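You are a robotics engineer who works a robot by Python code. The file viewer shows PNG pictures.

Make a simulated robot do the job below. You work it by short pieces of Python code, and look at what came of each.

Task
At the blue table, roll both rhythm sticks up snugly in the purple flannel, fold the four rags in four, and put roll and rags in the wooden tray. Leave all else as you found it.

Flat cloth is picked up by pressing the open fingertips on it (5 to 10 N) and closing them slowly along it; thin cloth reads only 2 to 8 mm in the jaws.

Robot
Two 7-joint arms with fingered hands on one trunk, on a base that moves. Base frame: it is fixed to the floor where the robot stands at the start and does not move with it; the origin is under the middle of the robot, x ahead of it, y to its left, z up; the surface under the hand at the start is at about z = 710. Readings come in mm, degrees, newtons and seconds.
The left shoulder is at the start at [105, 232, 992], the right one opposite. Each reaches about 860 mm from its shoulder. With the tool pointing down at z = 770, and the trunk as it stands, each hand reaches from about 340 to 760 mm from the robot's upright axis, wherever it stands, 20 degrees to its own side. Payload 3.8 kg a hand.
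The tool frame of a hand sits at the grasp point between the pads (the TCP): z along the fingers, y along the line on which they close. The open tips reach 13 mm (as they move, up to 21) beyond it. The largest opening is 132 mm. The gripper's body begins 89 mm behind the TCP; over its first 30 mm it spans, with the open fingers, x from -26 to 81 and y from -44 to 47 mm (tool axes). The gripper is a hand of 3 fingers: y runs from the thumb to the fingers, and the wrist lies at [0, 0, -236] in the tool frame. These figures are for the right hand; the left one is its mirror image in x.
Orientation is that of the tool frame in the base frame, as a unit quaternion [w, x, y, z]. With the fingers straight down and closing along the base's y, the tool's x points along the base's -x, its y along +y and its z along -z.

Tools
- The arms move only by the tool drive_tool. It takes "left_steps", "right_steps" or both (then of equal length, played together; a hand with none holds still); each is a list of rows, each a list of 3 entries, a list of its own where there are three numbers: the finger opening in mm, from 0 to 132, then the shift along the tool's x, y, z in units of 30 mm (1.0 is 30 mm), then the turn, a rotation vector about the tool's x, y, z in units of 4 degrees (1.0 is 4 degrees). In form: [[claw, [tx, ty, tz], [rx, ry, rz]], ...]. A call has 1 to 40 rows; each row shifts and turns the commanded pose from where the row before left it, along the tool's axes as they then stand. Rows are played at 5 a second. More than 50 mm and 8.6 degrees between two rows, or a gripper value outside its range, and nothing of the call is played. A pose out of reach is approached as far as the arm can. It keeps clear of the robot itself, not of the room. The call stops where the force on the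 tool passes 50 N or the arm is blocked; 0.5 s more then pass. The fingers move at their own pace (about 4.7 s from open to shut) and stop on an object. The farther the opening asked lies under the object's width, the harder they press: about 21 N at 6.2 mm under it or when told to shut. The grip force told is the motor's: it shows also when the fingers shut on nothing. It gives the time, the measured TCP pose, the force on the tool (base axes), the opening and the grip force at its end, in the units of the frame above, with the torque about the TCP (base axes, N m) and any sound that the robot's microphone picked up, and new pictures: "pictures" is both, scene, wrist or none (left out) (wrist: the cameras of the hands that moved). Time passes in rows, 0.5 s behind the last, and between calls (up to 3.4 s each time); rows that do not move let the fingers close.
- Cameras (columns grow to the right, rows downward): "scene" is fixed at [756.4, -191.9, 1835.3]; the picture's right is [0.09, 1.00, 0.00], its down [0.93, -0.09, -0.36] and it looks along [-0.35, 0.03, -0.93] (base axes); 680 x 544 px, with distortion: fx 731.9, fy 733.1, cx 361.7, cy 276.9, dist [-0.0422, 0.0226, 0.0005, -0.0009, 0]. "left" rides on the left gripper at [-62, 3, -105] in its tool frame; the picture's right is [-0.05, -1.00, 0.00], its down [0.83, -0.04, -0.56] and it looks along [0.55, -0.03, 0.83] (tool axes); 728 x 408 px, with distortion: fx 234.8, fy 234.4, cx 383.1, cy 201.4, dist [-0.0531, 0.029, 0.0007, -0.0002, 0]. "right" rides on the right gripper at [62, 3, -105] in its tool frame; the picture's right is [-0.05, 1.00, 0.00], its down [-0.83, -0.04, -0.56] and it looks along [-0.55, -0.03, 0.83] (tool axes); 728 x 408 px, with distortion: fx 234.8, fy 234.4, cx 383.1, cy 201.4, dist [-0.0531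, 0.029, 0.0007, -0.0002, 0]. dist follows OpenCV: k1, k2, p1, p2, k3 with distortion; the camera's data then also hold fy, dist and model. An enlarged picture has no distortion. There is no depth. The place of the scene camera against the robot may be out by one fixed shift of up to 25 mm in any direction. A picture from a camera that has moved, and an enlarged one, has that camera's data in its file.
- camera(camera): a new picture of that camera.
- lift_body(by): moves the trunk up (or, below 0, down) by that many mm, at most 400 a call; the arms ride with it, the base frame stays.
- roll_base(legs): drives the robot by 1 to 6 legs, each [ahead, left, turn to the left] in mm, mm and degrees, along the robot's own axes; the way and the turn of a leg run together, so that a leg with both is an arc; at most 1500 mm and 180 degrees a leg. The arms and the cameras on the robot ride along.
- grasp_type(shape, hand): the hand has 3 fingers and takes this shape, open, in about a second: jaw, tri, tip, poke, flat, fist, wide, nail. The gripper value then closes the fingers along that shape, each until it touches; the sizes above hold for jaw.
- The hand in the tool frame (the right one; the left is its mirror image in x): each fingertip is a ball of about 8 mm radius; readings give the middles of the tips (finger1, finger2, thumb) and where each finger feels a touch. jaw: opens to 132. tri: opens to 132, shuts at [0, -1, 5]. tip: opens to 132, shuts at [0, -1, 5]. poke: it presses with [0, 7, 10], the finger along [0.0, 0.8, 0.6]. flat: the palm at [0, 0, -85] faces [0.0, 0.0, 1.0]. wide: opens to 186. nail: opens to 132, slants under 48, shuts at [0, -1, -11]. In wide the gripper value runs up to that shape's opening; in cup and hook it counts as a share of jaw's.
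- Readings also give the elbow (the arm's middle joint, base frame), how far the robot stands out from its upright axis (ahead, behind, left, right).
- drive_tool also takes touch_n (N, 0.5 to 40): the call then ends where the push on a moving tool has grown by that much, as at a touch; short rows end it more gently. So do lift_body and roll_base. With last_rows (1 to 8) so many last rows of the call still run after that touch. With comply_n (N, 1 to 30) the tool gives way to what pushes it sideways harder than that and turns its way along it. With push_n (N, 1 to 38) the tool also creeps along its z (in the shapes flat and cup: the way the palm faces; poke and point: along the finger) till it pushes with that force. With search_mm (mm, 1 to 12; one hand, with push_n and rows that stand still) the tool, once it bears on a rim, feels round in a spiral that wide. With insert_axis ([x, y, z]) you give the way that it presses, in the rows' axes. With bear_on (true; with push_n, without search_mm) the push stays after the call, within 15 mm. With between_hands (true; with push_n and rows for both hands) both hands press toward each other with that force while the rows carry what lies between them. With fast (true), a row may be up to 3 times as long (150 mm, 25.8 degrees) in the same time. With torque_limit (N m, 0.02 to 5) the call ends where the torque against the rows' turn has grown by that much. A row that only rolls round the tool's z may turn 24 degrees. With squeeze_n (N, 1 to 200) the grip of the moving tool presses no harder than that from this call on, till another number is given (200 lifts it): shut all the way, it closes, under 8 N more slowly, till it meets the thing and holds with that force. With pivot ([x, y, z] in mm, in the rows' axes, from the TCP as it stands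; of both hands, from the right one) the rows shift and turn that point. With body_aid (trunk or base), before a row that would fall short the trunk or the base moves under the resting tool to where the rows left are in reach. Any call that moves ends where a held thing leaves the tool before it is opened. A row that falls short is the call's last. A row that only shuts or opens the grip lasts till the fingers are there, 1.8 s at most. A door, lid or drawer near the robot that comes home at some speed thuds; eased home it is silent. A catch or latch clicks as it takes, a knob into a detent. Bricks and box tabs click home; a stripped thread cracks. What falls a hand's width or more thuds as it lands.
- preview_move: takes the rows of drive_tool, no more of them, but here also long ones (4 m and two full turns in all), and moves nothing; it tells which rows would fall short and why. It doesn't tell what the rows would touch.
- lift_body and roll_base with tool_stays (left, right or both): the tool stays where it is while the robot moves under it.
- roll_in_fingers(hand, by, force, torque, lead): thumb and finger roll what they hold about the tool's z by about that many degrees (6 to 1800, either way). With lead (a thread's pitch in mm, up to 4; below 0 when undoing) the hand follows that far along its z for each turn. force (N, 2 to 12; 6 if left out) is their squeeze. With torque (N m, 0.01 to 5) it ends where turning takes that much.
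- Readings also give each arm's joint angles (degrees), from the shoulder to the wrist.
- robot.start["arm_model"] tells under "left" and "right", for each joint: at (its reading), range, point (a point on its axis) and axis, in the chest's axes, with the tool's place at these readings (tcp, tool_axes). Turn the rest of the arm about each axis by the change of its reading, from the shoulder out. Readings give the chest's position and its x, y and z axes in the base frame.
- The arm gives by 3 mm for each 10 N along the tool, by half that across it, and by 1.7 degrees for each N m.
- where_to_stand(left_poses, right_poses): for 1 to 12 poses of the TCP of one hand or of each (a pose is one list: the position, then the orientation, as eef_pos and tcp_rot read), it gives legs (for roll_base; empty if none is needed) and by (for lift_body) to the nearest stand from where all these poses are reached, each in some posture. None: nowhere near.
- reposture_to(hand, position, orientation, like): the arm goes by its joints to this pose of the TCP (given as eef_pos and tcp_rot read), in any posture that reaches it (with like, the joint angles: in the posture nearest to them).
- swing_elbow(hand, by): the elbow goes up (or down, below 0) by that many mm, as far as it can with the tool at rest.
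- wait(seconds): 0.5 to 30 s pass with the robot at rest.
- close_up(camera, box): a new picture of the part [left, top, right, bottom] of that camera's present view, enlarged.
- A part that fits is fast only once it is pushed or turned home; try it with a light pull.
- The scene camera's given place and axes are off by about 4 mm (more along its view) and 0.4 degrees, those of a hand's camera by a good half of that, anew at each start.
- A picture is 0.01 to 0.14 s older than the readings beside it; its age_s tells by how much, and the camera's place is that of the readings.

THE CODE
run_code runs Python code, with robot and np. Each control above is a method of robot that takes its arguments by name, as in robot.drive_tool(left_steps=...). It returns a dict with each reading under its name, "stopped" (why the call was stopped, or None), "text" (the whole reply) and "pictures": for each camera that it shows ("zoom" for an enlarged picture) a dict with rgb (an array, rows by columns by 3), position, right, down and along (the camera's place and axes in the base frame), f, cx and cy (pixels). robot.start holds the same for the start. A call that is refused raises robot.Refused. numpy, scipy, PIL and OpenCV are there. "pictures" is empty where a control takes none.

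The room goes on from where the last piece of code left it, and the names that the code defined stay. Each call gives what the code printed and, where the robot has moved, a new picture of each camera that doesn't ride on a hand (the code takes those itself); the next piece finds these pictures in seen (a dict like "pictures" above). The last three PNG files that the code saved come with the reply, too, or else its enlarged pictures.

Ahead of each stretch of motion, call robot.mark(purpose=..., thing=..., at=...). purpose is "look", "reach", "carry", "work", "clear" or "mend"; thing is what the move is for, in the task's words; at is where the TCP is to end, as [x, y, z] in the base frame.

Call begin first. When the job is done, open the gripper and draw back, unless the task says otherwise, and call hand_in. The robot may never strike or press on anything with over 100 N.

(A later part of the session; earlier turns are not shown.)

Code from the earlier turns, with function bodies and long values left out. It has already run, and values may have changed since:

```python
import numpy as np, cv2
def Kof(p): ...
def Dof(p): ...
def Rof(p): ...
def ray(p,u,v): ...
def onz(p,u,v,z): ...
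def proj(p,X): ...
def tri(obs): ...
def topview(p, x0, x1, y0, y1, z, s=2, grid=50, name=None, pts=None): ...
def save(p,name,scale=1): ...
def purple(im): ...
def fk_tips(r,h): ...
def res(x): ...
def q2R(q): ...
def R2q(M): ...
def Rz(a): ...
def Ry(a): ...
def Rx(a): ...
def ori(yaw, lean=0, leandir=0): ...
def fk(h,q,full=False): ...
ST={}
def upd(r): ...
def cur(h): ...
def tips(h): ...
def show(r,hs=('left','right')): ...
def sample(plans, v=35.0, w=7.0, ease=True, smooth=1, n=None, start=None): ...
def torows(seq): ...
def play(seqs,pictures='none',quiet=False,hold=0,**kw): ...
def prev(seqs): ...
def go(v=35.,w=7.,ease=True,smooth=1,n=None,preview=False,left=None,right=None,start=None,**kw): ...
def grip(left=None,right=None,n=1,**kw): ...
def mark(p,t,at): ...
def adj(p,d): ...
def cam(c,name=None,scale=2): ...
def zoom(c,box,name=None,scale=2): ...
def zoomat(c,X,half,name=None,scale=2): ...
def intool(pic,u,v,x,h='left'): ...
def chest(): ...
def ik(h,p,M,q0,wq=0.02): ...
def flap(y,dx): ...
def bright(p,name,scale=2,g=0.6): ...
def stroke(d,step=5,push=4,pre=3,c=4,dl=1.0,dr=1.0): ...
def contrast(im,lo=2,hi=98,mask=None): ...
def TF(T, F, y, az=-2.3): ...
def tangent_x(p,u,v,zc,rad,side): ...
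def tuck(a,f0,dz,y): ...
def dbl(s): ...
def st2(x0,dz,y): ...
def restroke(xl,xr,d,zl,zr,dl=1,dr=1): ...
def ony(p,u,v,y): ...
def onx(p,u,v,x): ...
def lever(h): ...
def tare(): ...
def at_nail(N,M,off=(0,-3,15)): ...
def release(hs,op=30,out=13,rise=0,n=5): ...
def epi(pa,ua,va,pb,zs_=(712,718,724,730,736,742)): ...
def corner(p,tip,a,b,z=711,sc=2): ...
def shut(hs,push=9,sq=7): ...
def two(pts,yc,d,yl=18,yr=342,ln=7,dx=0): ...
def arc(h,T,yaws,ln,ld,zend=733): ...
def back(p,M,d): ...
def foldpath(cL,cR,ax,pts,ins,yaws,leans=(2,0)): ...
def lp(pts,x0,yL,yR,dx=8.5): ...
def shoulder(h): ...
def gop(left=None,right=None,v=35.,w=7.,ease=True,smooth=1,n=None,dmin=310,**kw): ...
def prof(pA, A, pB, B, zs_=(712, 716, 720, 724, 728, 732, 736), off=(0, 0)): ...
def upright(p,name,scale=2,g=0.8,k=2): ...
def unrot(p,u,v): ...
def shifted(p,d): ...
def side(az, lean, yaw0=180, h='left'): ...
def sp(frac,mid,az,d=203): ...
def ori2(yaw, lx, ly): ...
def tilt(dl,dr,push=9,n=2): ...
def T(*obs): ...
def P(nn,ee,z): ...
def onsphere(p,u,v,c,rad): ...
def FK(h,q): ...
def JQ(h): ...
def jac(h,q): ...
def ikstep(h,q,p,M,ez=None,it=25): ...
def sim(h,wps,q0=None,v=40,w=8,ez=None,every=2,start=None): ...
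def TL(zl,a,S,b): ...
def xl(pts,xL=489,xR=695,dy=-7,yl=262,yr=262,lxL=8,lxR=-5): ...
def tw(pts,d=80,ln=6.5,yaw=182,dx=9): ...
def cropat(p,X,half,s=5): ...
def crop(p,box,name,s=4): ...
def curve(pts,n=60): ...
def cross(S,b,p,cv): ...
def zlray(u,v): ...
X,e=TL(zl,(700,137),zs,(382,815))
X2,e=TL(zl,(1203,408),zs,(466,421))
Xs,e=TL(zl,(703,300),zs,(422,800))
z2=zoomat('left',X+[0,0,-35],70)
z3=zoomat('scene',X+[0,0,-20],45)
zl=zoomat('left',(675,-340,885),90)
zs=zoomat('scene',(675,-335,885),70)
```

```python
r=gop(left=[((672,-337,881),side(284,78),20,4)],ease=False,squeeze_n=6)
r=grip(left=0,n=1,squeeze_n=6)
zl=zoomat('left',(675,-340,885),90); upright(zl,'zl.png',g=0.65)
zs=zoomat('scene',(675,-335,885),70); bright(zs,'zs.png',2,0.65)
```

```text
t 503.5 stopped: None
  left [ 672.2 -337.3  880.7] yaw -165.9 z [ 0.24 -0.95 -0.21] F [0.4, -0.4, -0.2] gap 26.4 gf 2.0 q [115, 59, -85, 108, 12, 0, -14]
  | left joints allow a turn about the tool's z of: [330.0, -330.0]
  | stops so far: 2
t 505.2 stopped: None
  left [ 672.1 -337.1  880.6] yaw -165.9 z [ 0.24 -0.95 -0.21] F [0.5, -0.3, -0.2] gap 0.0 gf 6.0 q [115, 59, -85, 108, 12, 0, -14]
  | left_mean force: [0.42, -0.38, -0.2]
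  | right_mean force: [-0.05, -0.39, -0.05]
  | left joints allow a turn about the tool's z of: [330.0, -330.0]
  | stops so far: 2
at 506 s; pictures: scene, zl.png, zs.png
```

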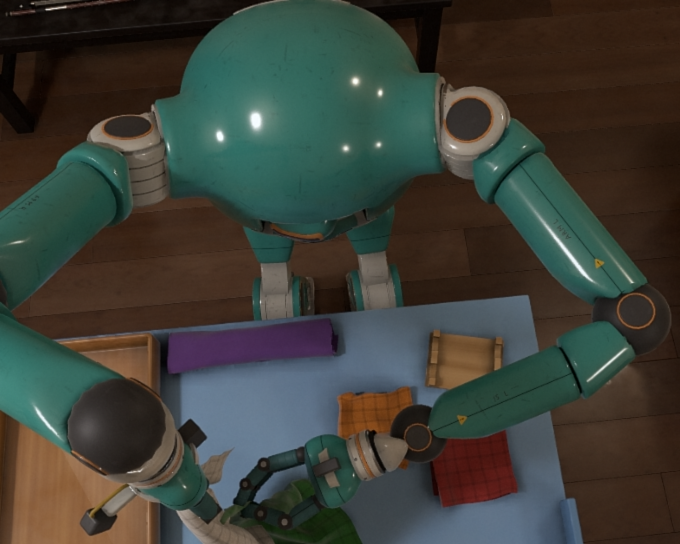

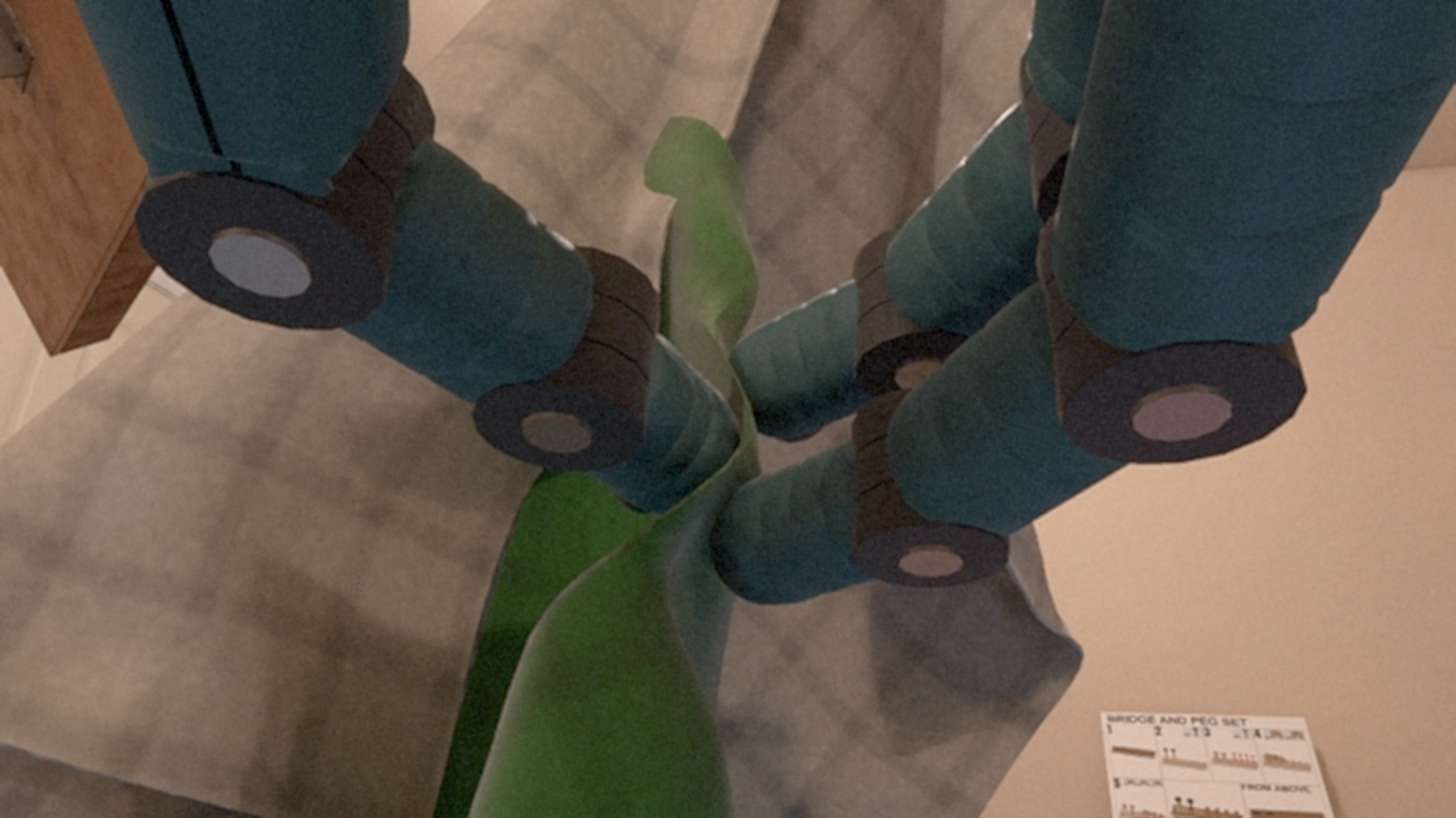

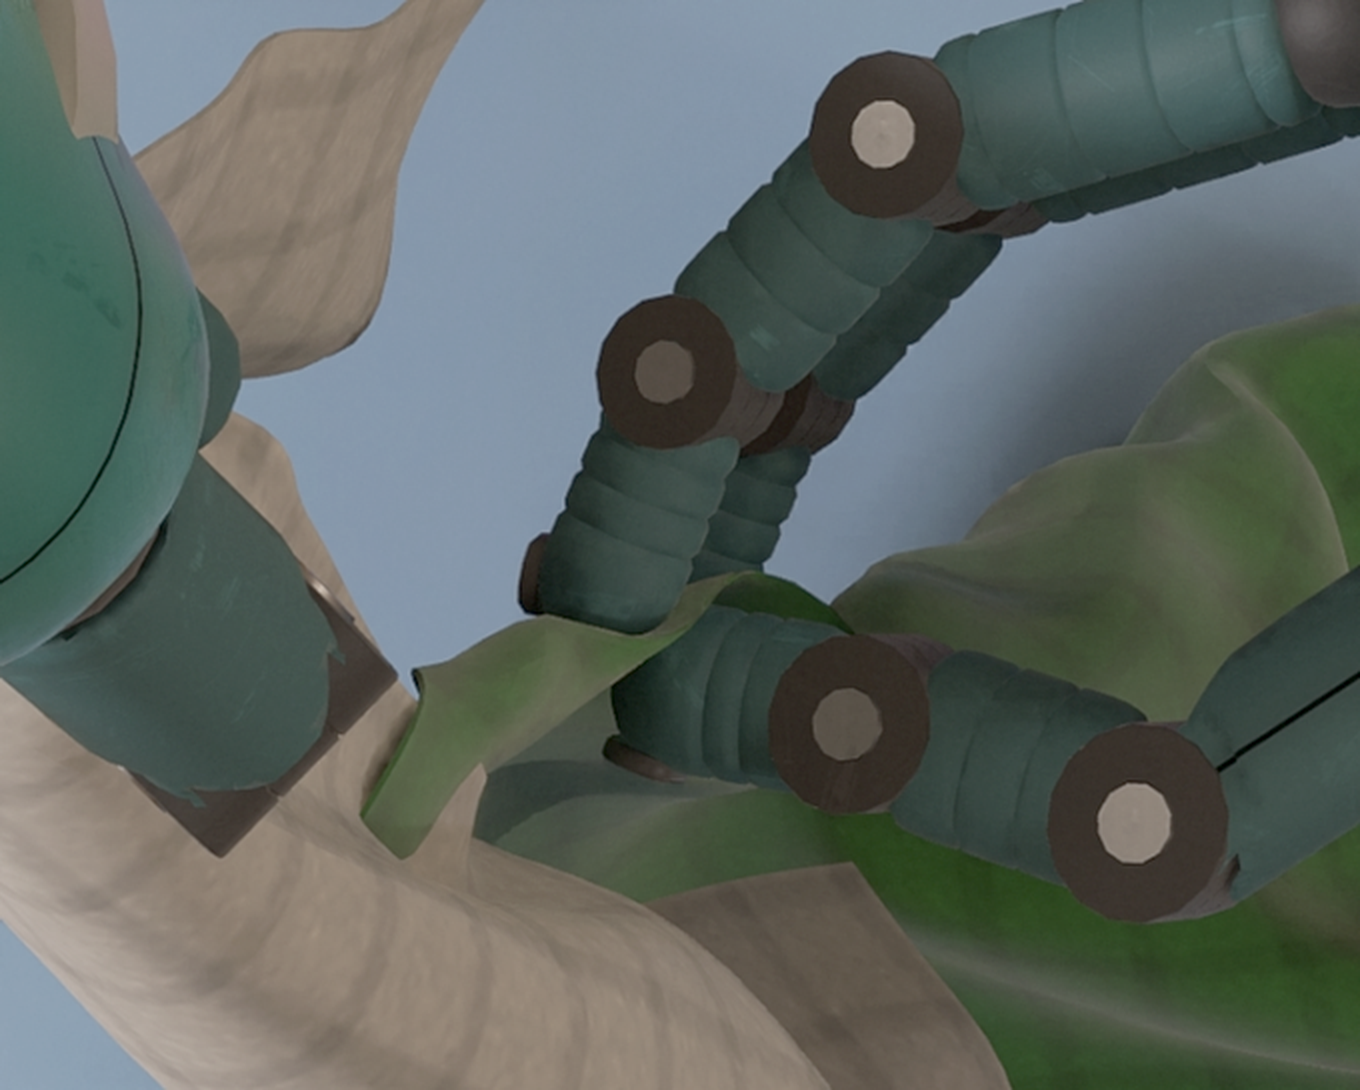

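```python
mark('mend','green rag',(650,-265,880))
r=gop(left=[((660,-315,880),side(285,78),0,10),((650,-265,880),side(288,78),0,14)],squeeze_n=6)
zl=zoomat('left',(665,-300,900),110); upright(zl,'zl.png',g=0.65)
zs=zoomat('scene',(665,-320,885),90); bright(zs,'zs.png',2,0.65)
```

```text
t 508.4 stopped: None
  left [ 649.8 -265.2  880.6] yaw -162.2 z [ 0.3  -0.93 -0.21] F [1.0, -1.6, 1.7] gap 0.0 gf 5.8 q [109, 72, -81, 120, 11, -2, -14]
  | left joints allow a turn about the tool's z of: [260.0, -270.0]
  | stops so far: 2
at 509 s; pictures: scene, zl.png, zs.png
```

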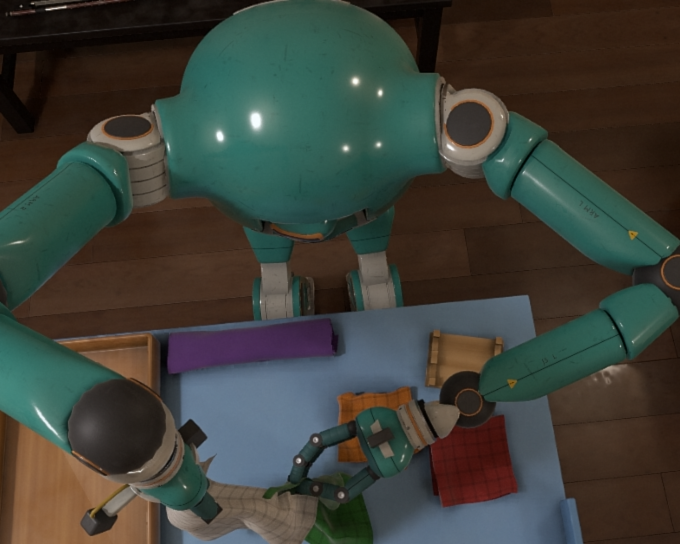

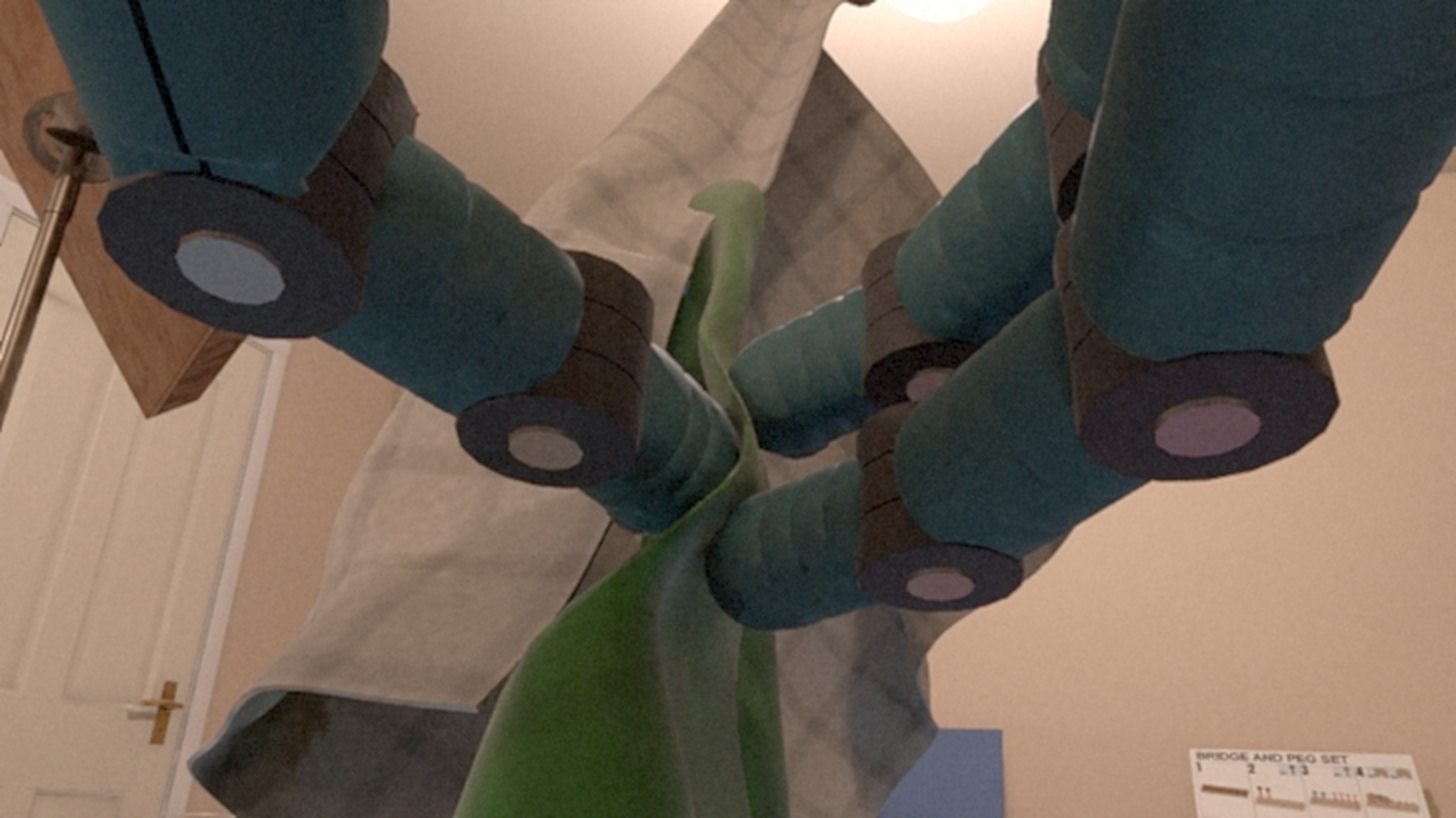

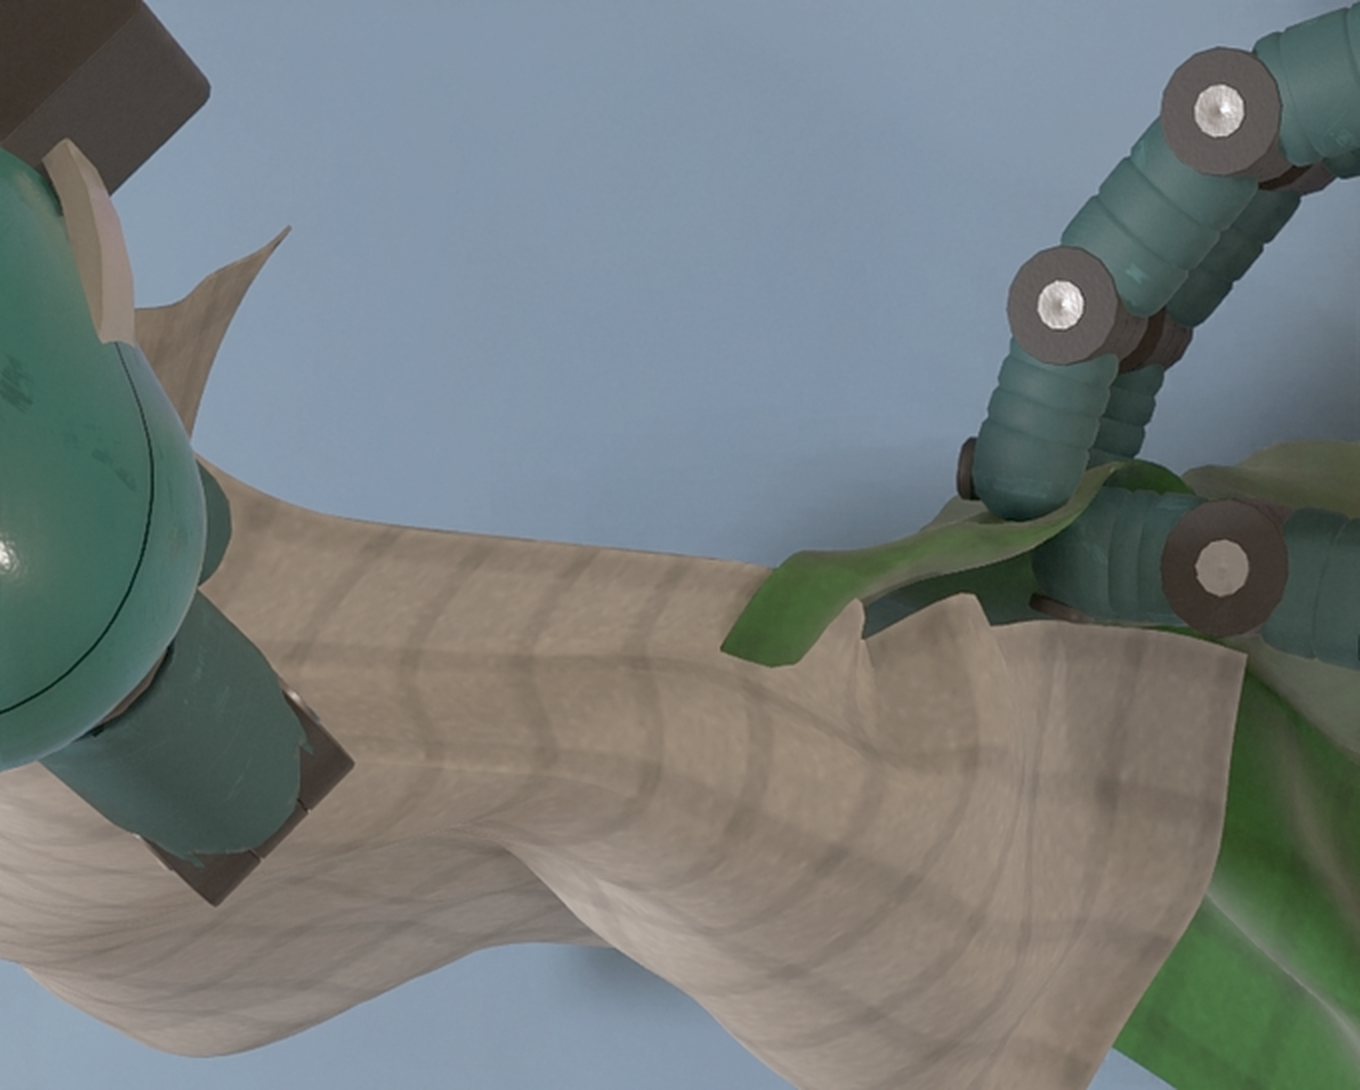

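```python
Xs,e=TL(zl,(712,215),zs,(850,605)); print('snag?',Xs,e)
z2=zoomat('left',Xs,40); upright(z2,'zl.png',g=0.6)
z3=zoomat('scene',Xs,35); bright(z3,'zs.png',2,0.65)
z4=zoomat('right',Xs,120); bright(z4,'zr.png',2,0.8)
r=upd(robot.wait(seconds=0.5)) if False else None
print(ST['right_force'],ST['left_force'])
```

```text
snag? [ 666.2 -292.9  929.3] [0.1, 0.1]
[-0.5, 1.0, -2.1] [1.0, -1.6, 1.7]
at 512 s; pictures: zl.png, zs.png, zr.png
```

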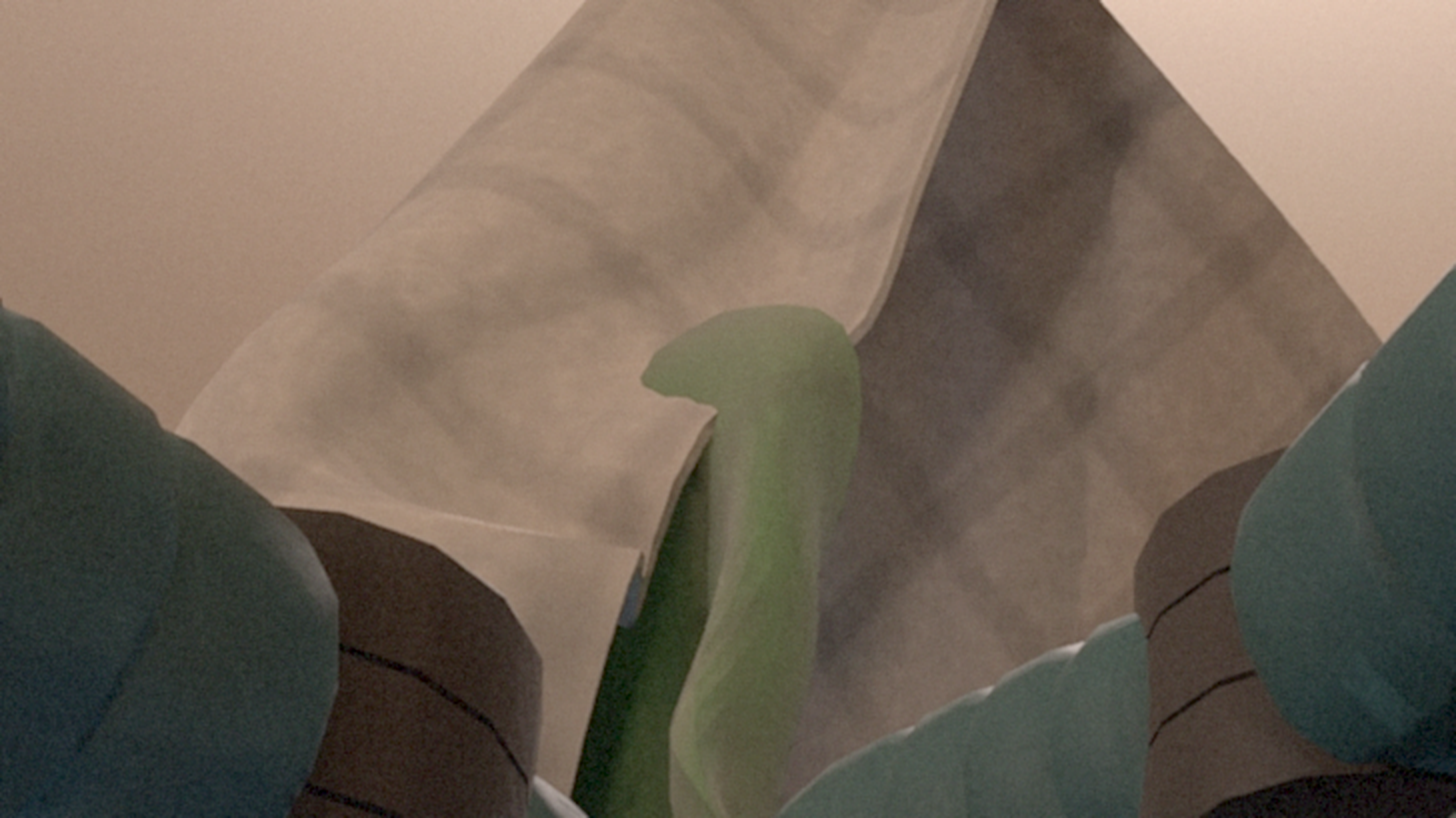

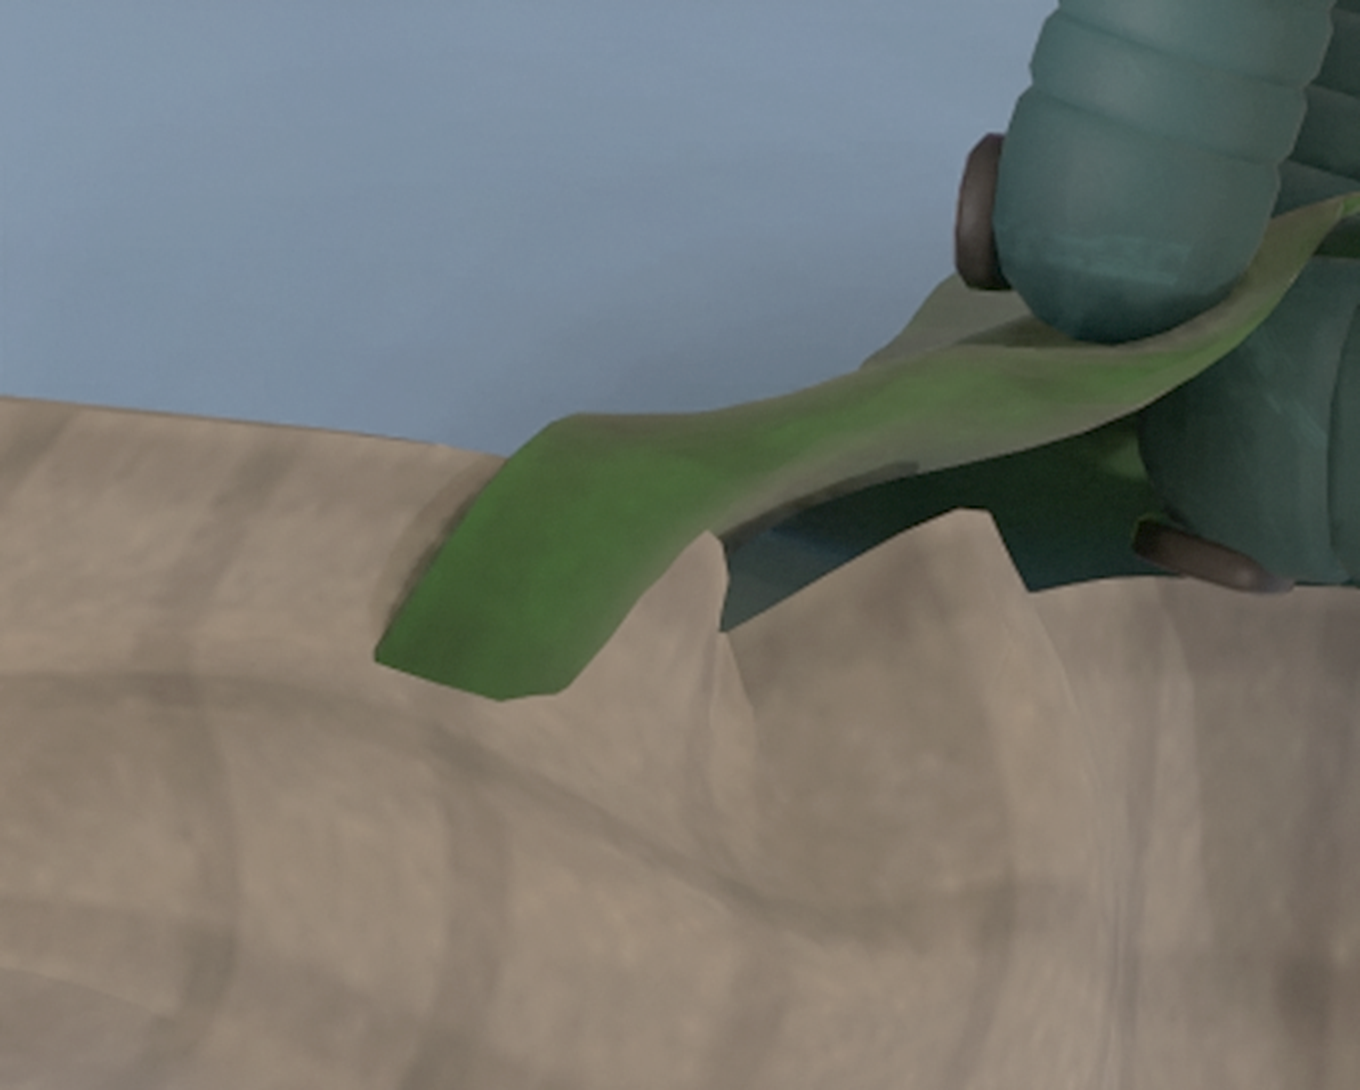

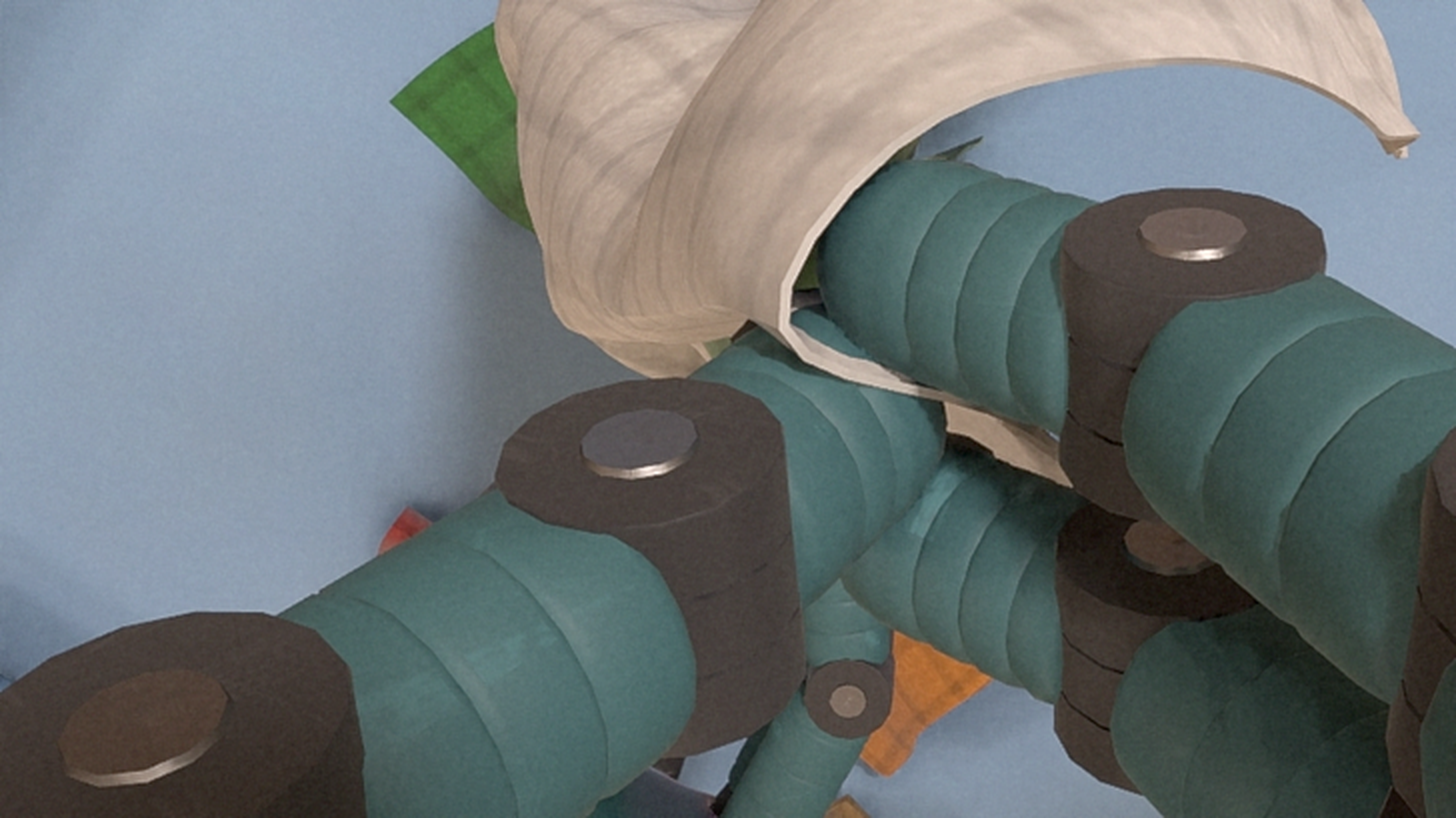

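```python
pL,ML=cur('left'); pR,MR=cur('right'); u=(pL-pR)/np.linalg.norm(pL-pR); print(u,np.linalg.norm(pL-pR))
mark('mend','green rag',pL+14*u)
r=gop(left=[(pL+14*u,ML,0)],right=[(pR,MR,0)],v=3,ease=False,squeeze_n=16,touch_n=8)
zl=zoomat('left',(665,-300,900),110); upright(zl,'zl.png',g=0.65)
zs=zoomat('scene',(665,-300,900),70); bright(zs,'zs.png',2,0.65)
```

```text
[-0.12219651  0.49686907 -0.85917934] 210.31697506383068
t 513.5 stopped: None
  left [ 648.5 -259.8  871.5] yaw -162.3 z [ 0.3  -0.93 -0.2 ] F [1.3, -4.7, 6.5] gap 0.0 gf 16.1 q [106, 72, -79, 120, 10, -1, -15]
  right [ 675.6 -368.8 1059.5] yaw -139.7 z [ 0.13  0.02 -0.99] F [-0.9, 3.5, -6.7] gap 0.0 gf 16.1 q [151, 61, -77, 78, -69, 108, 14]
  | left joints allow a turn about the tool's z of: [260.0, -270.0]
  | right joints allow a turn about the tool's z of: [160.0, -180.0]
  | stops so far: 2
  err left [ 0.4 -1.6  2.9] 0.4
  err right [ 0.1  0.9 -1.8] 0.1
at 514 s; pictures: scene, zl.png, zs.png
```

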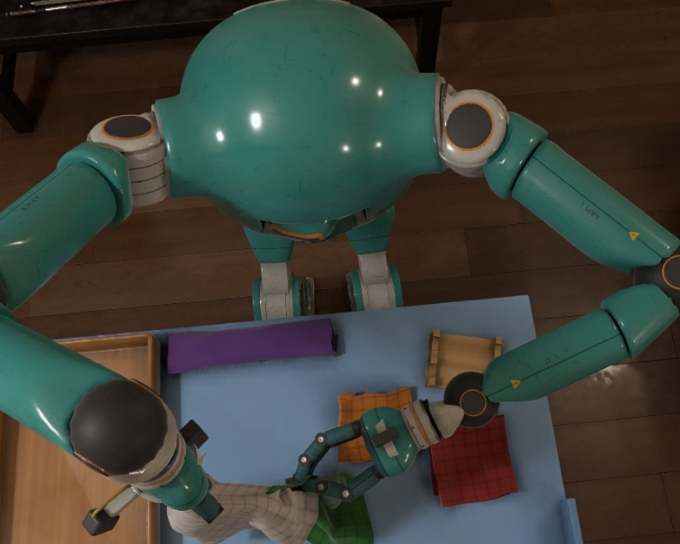

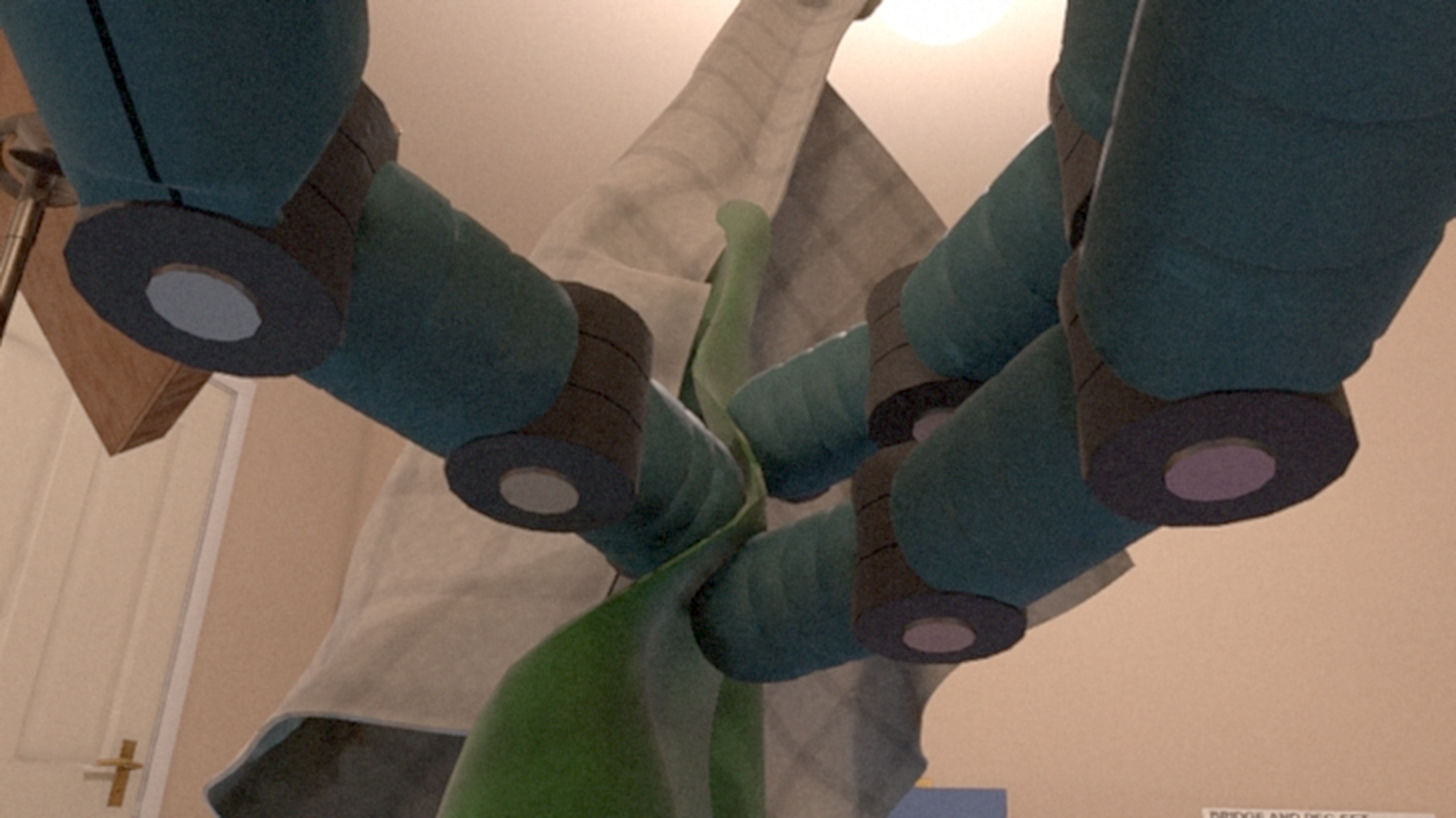

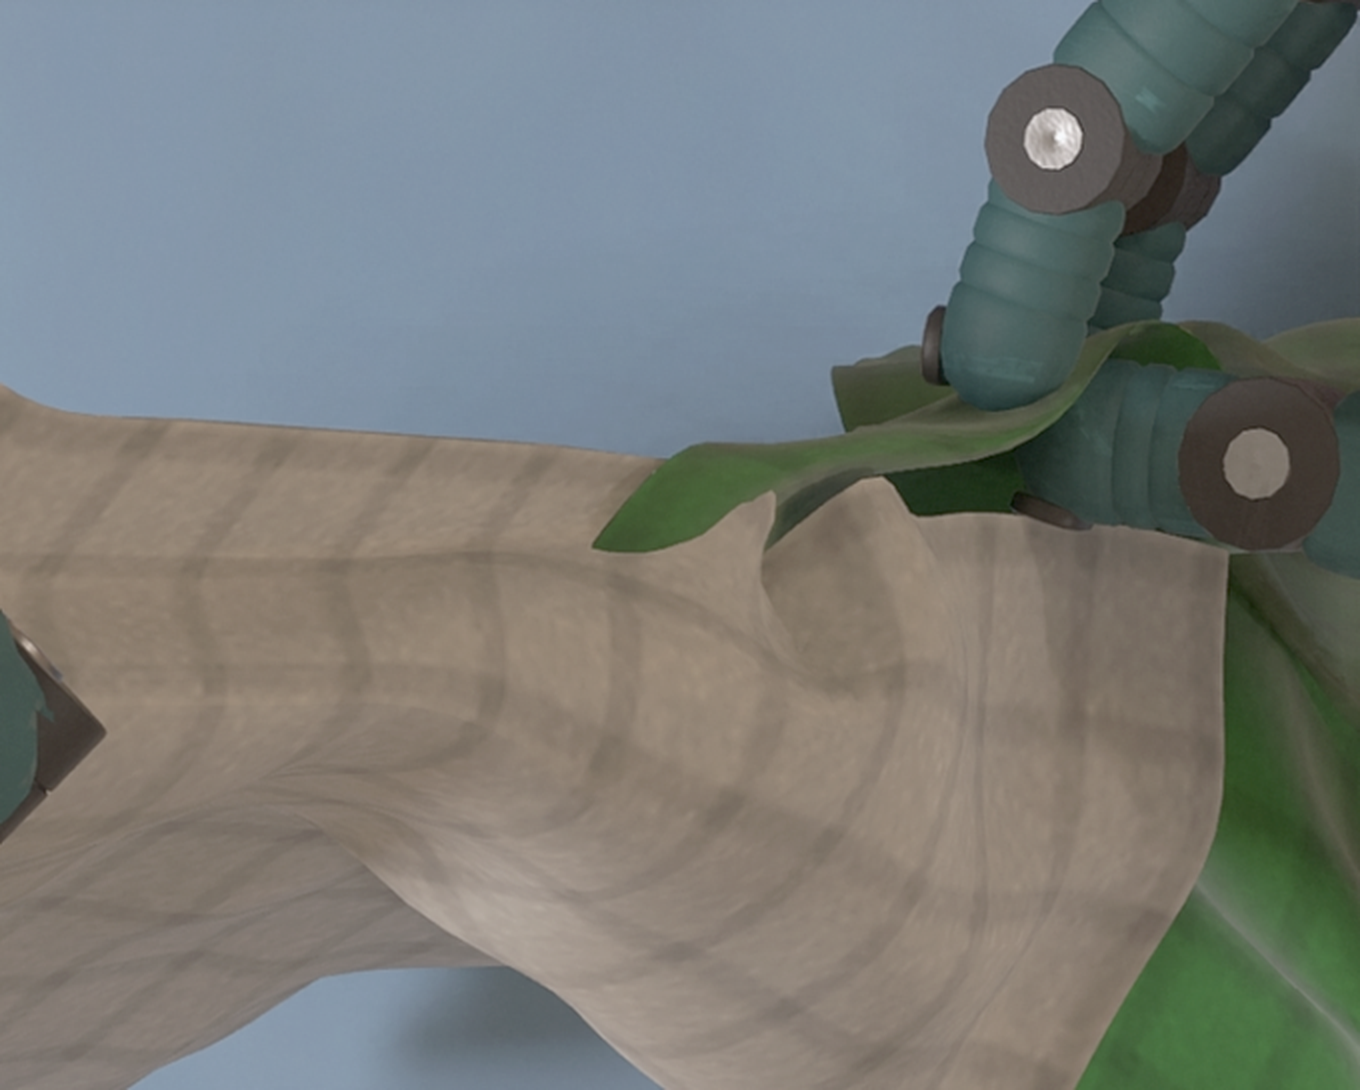

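```python
pL,ML=cur('left'); pR,MR=cur('right'); u=(pL-pR)/np.linalg.norm(pL-pR); print(u,np.linalg.norm(pL-pR))
mark('mend','green rag',pL+14*u)
rows=[[0,(ML.T@u*3/30).tolist(),[0,0,0]]]*5
r=upd(robot.drive_tool(left_steps=rows,right_steps=[[0,[0,0,0],[0,0,0]]]*5,squeeze_n=30,touch_n=8)); show(r)
zl=zoomat('left',(665,-300,900),110); upright(zl,'zl.png',g=0.65)
zs=zoomat('scene',(665,-300,900),70); bright(zs,'zs.png',2,0.65)
```

```text
[-0.12374634  0.49772515 -0.85846172] 218.9963698329267
t 515.6 stopped: None
  left [ 646.5 -253.1  860.8] yaw -162.3 z [ 0.3  -0.93 -0.2 ] F [1.7, -6.1, 9.4] gap 0.0 gf 21.2 q [102, 73, -77, 120, 8, 0, -16]
  right [ 675.8 -368.1 1058. ] yaw -139.6 z [ 0.13  0.03 -0.99] F [-1.4, 5.3, -9.5] gap 0.0 gf 20.9 q [151, 61, -77, 78, -69, 108, 14]
  | left joints allow a turn about the tool's z of: [320.0, -340.0]
  | right joints allow a turn about the tool's z of: [160.0, -180.0]
  | stops so far: 2
at 517 s; pictures: scene, zl.png, zs.png
```

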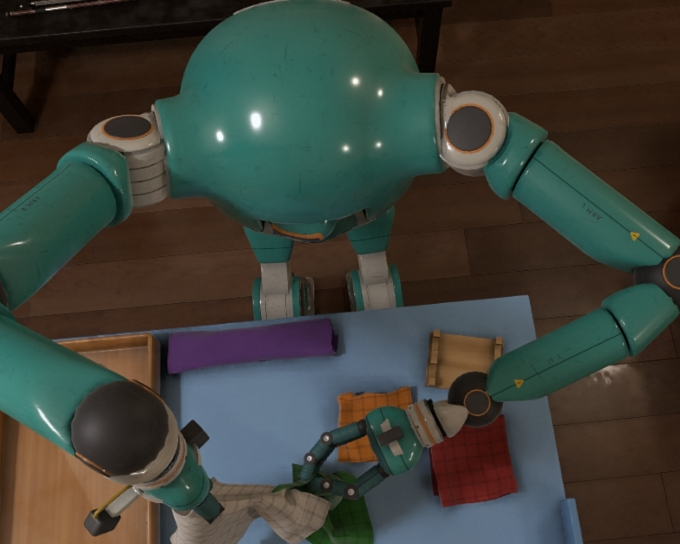

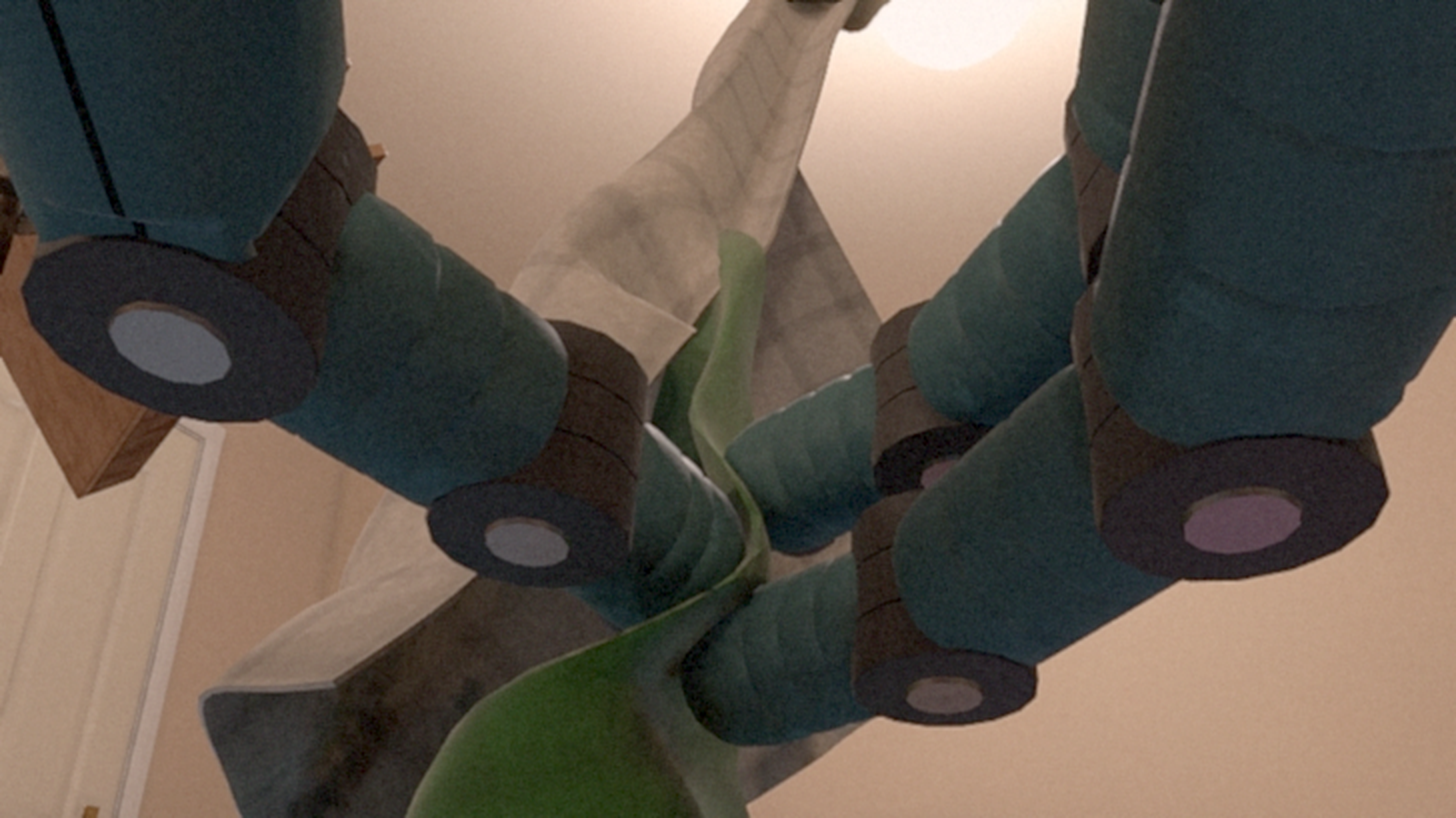

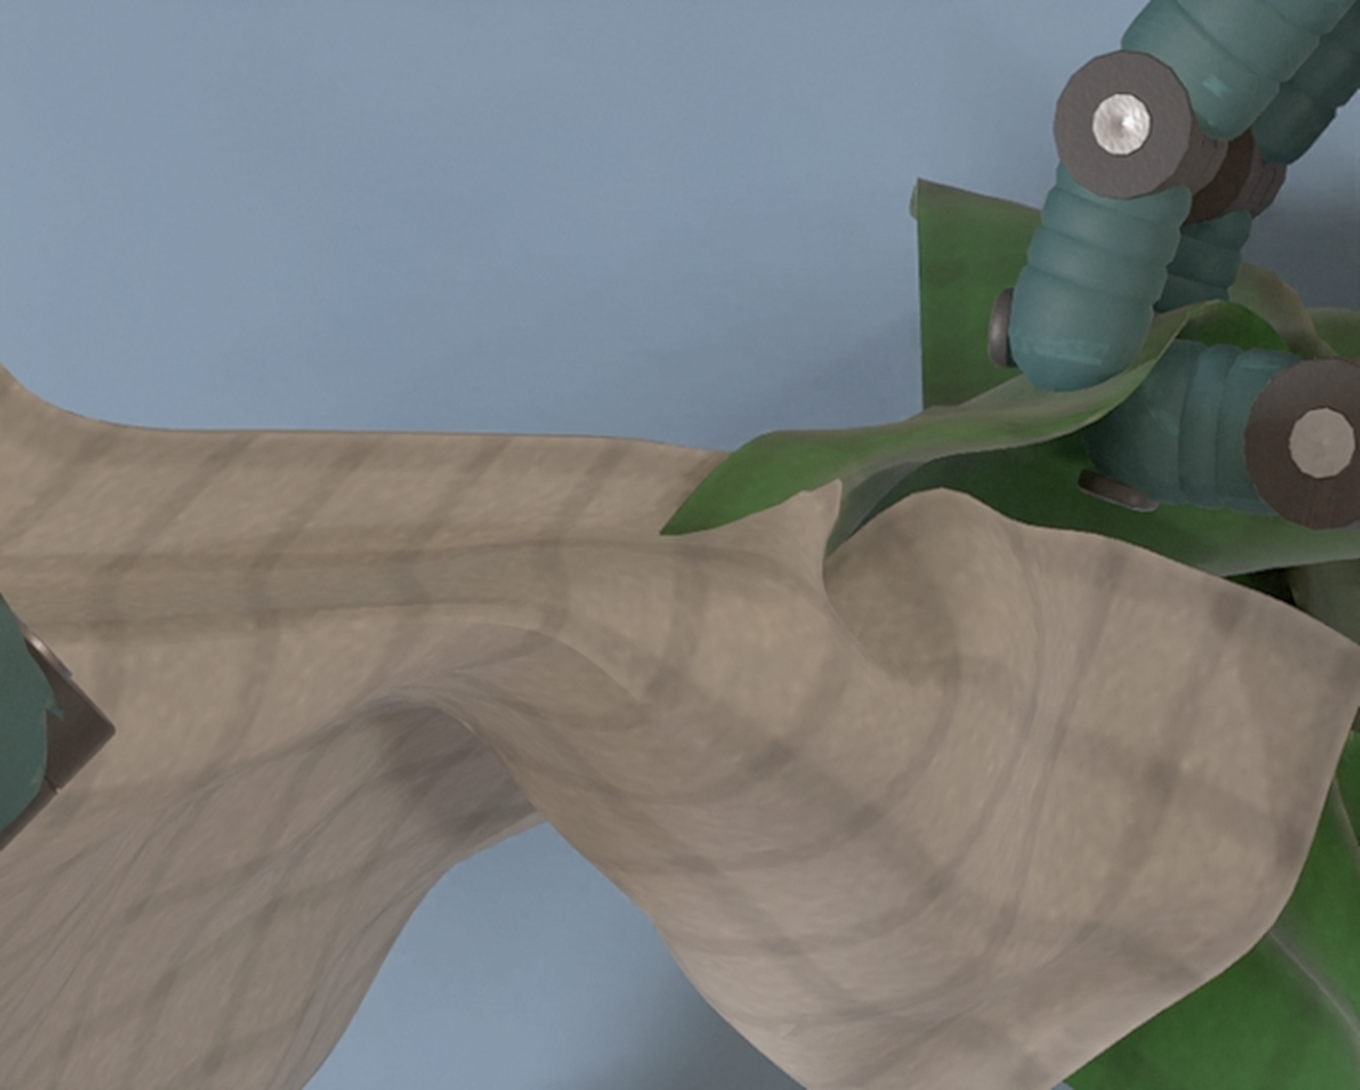

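```python
Xs,e=TL(zl,(722,262),zs,(800,495)); print('snag?',Xs,e)
z2=zoomat('left',Xs,35); upright(z2,'zl.png',g=0.6)
z3=zoomat('scene',Xs,35); bright(z3,'zs.png',2,0.65)
z4=zoomat('right',Xs,120); bright(z4,'zr.png',2,0.8)
```

```text
snag? [ 662.  -286.3  917. ] [0.1, 0.1]
at 517 s; pictures: zl.png, zs.png, zr.png
```

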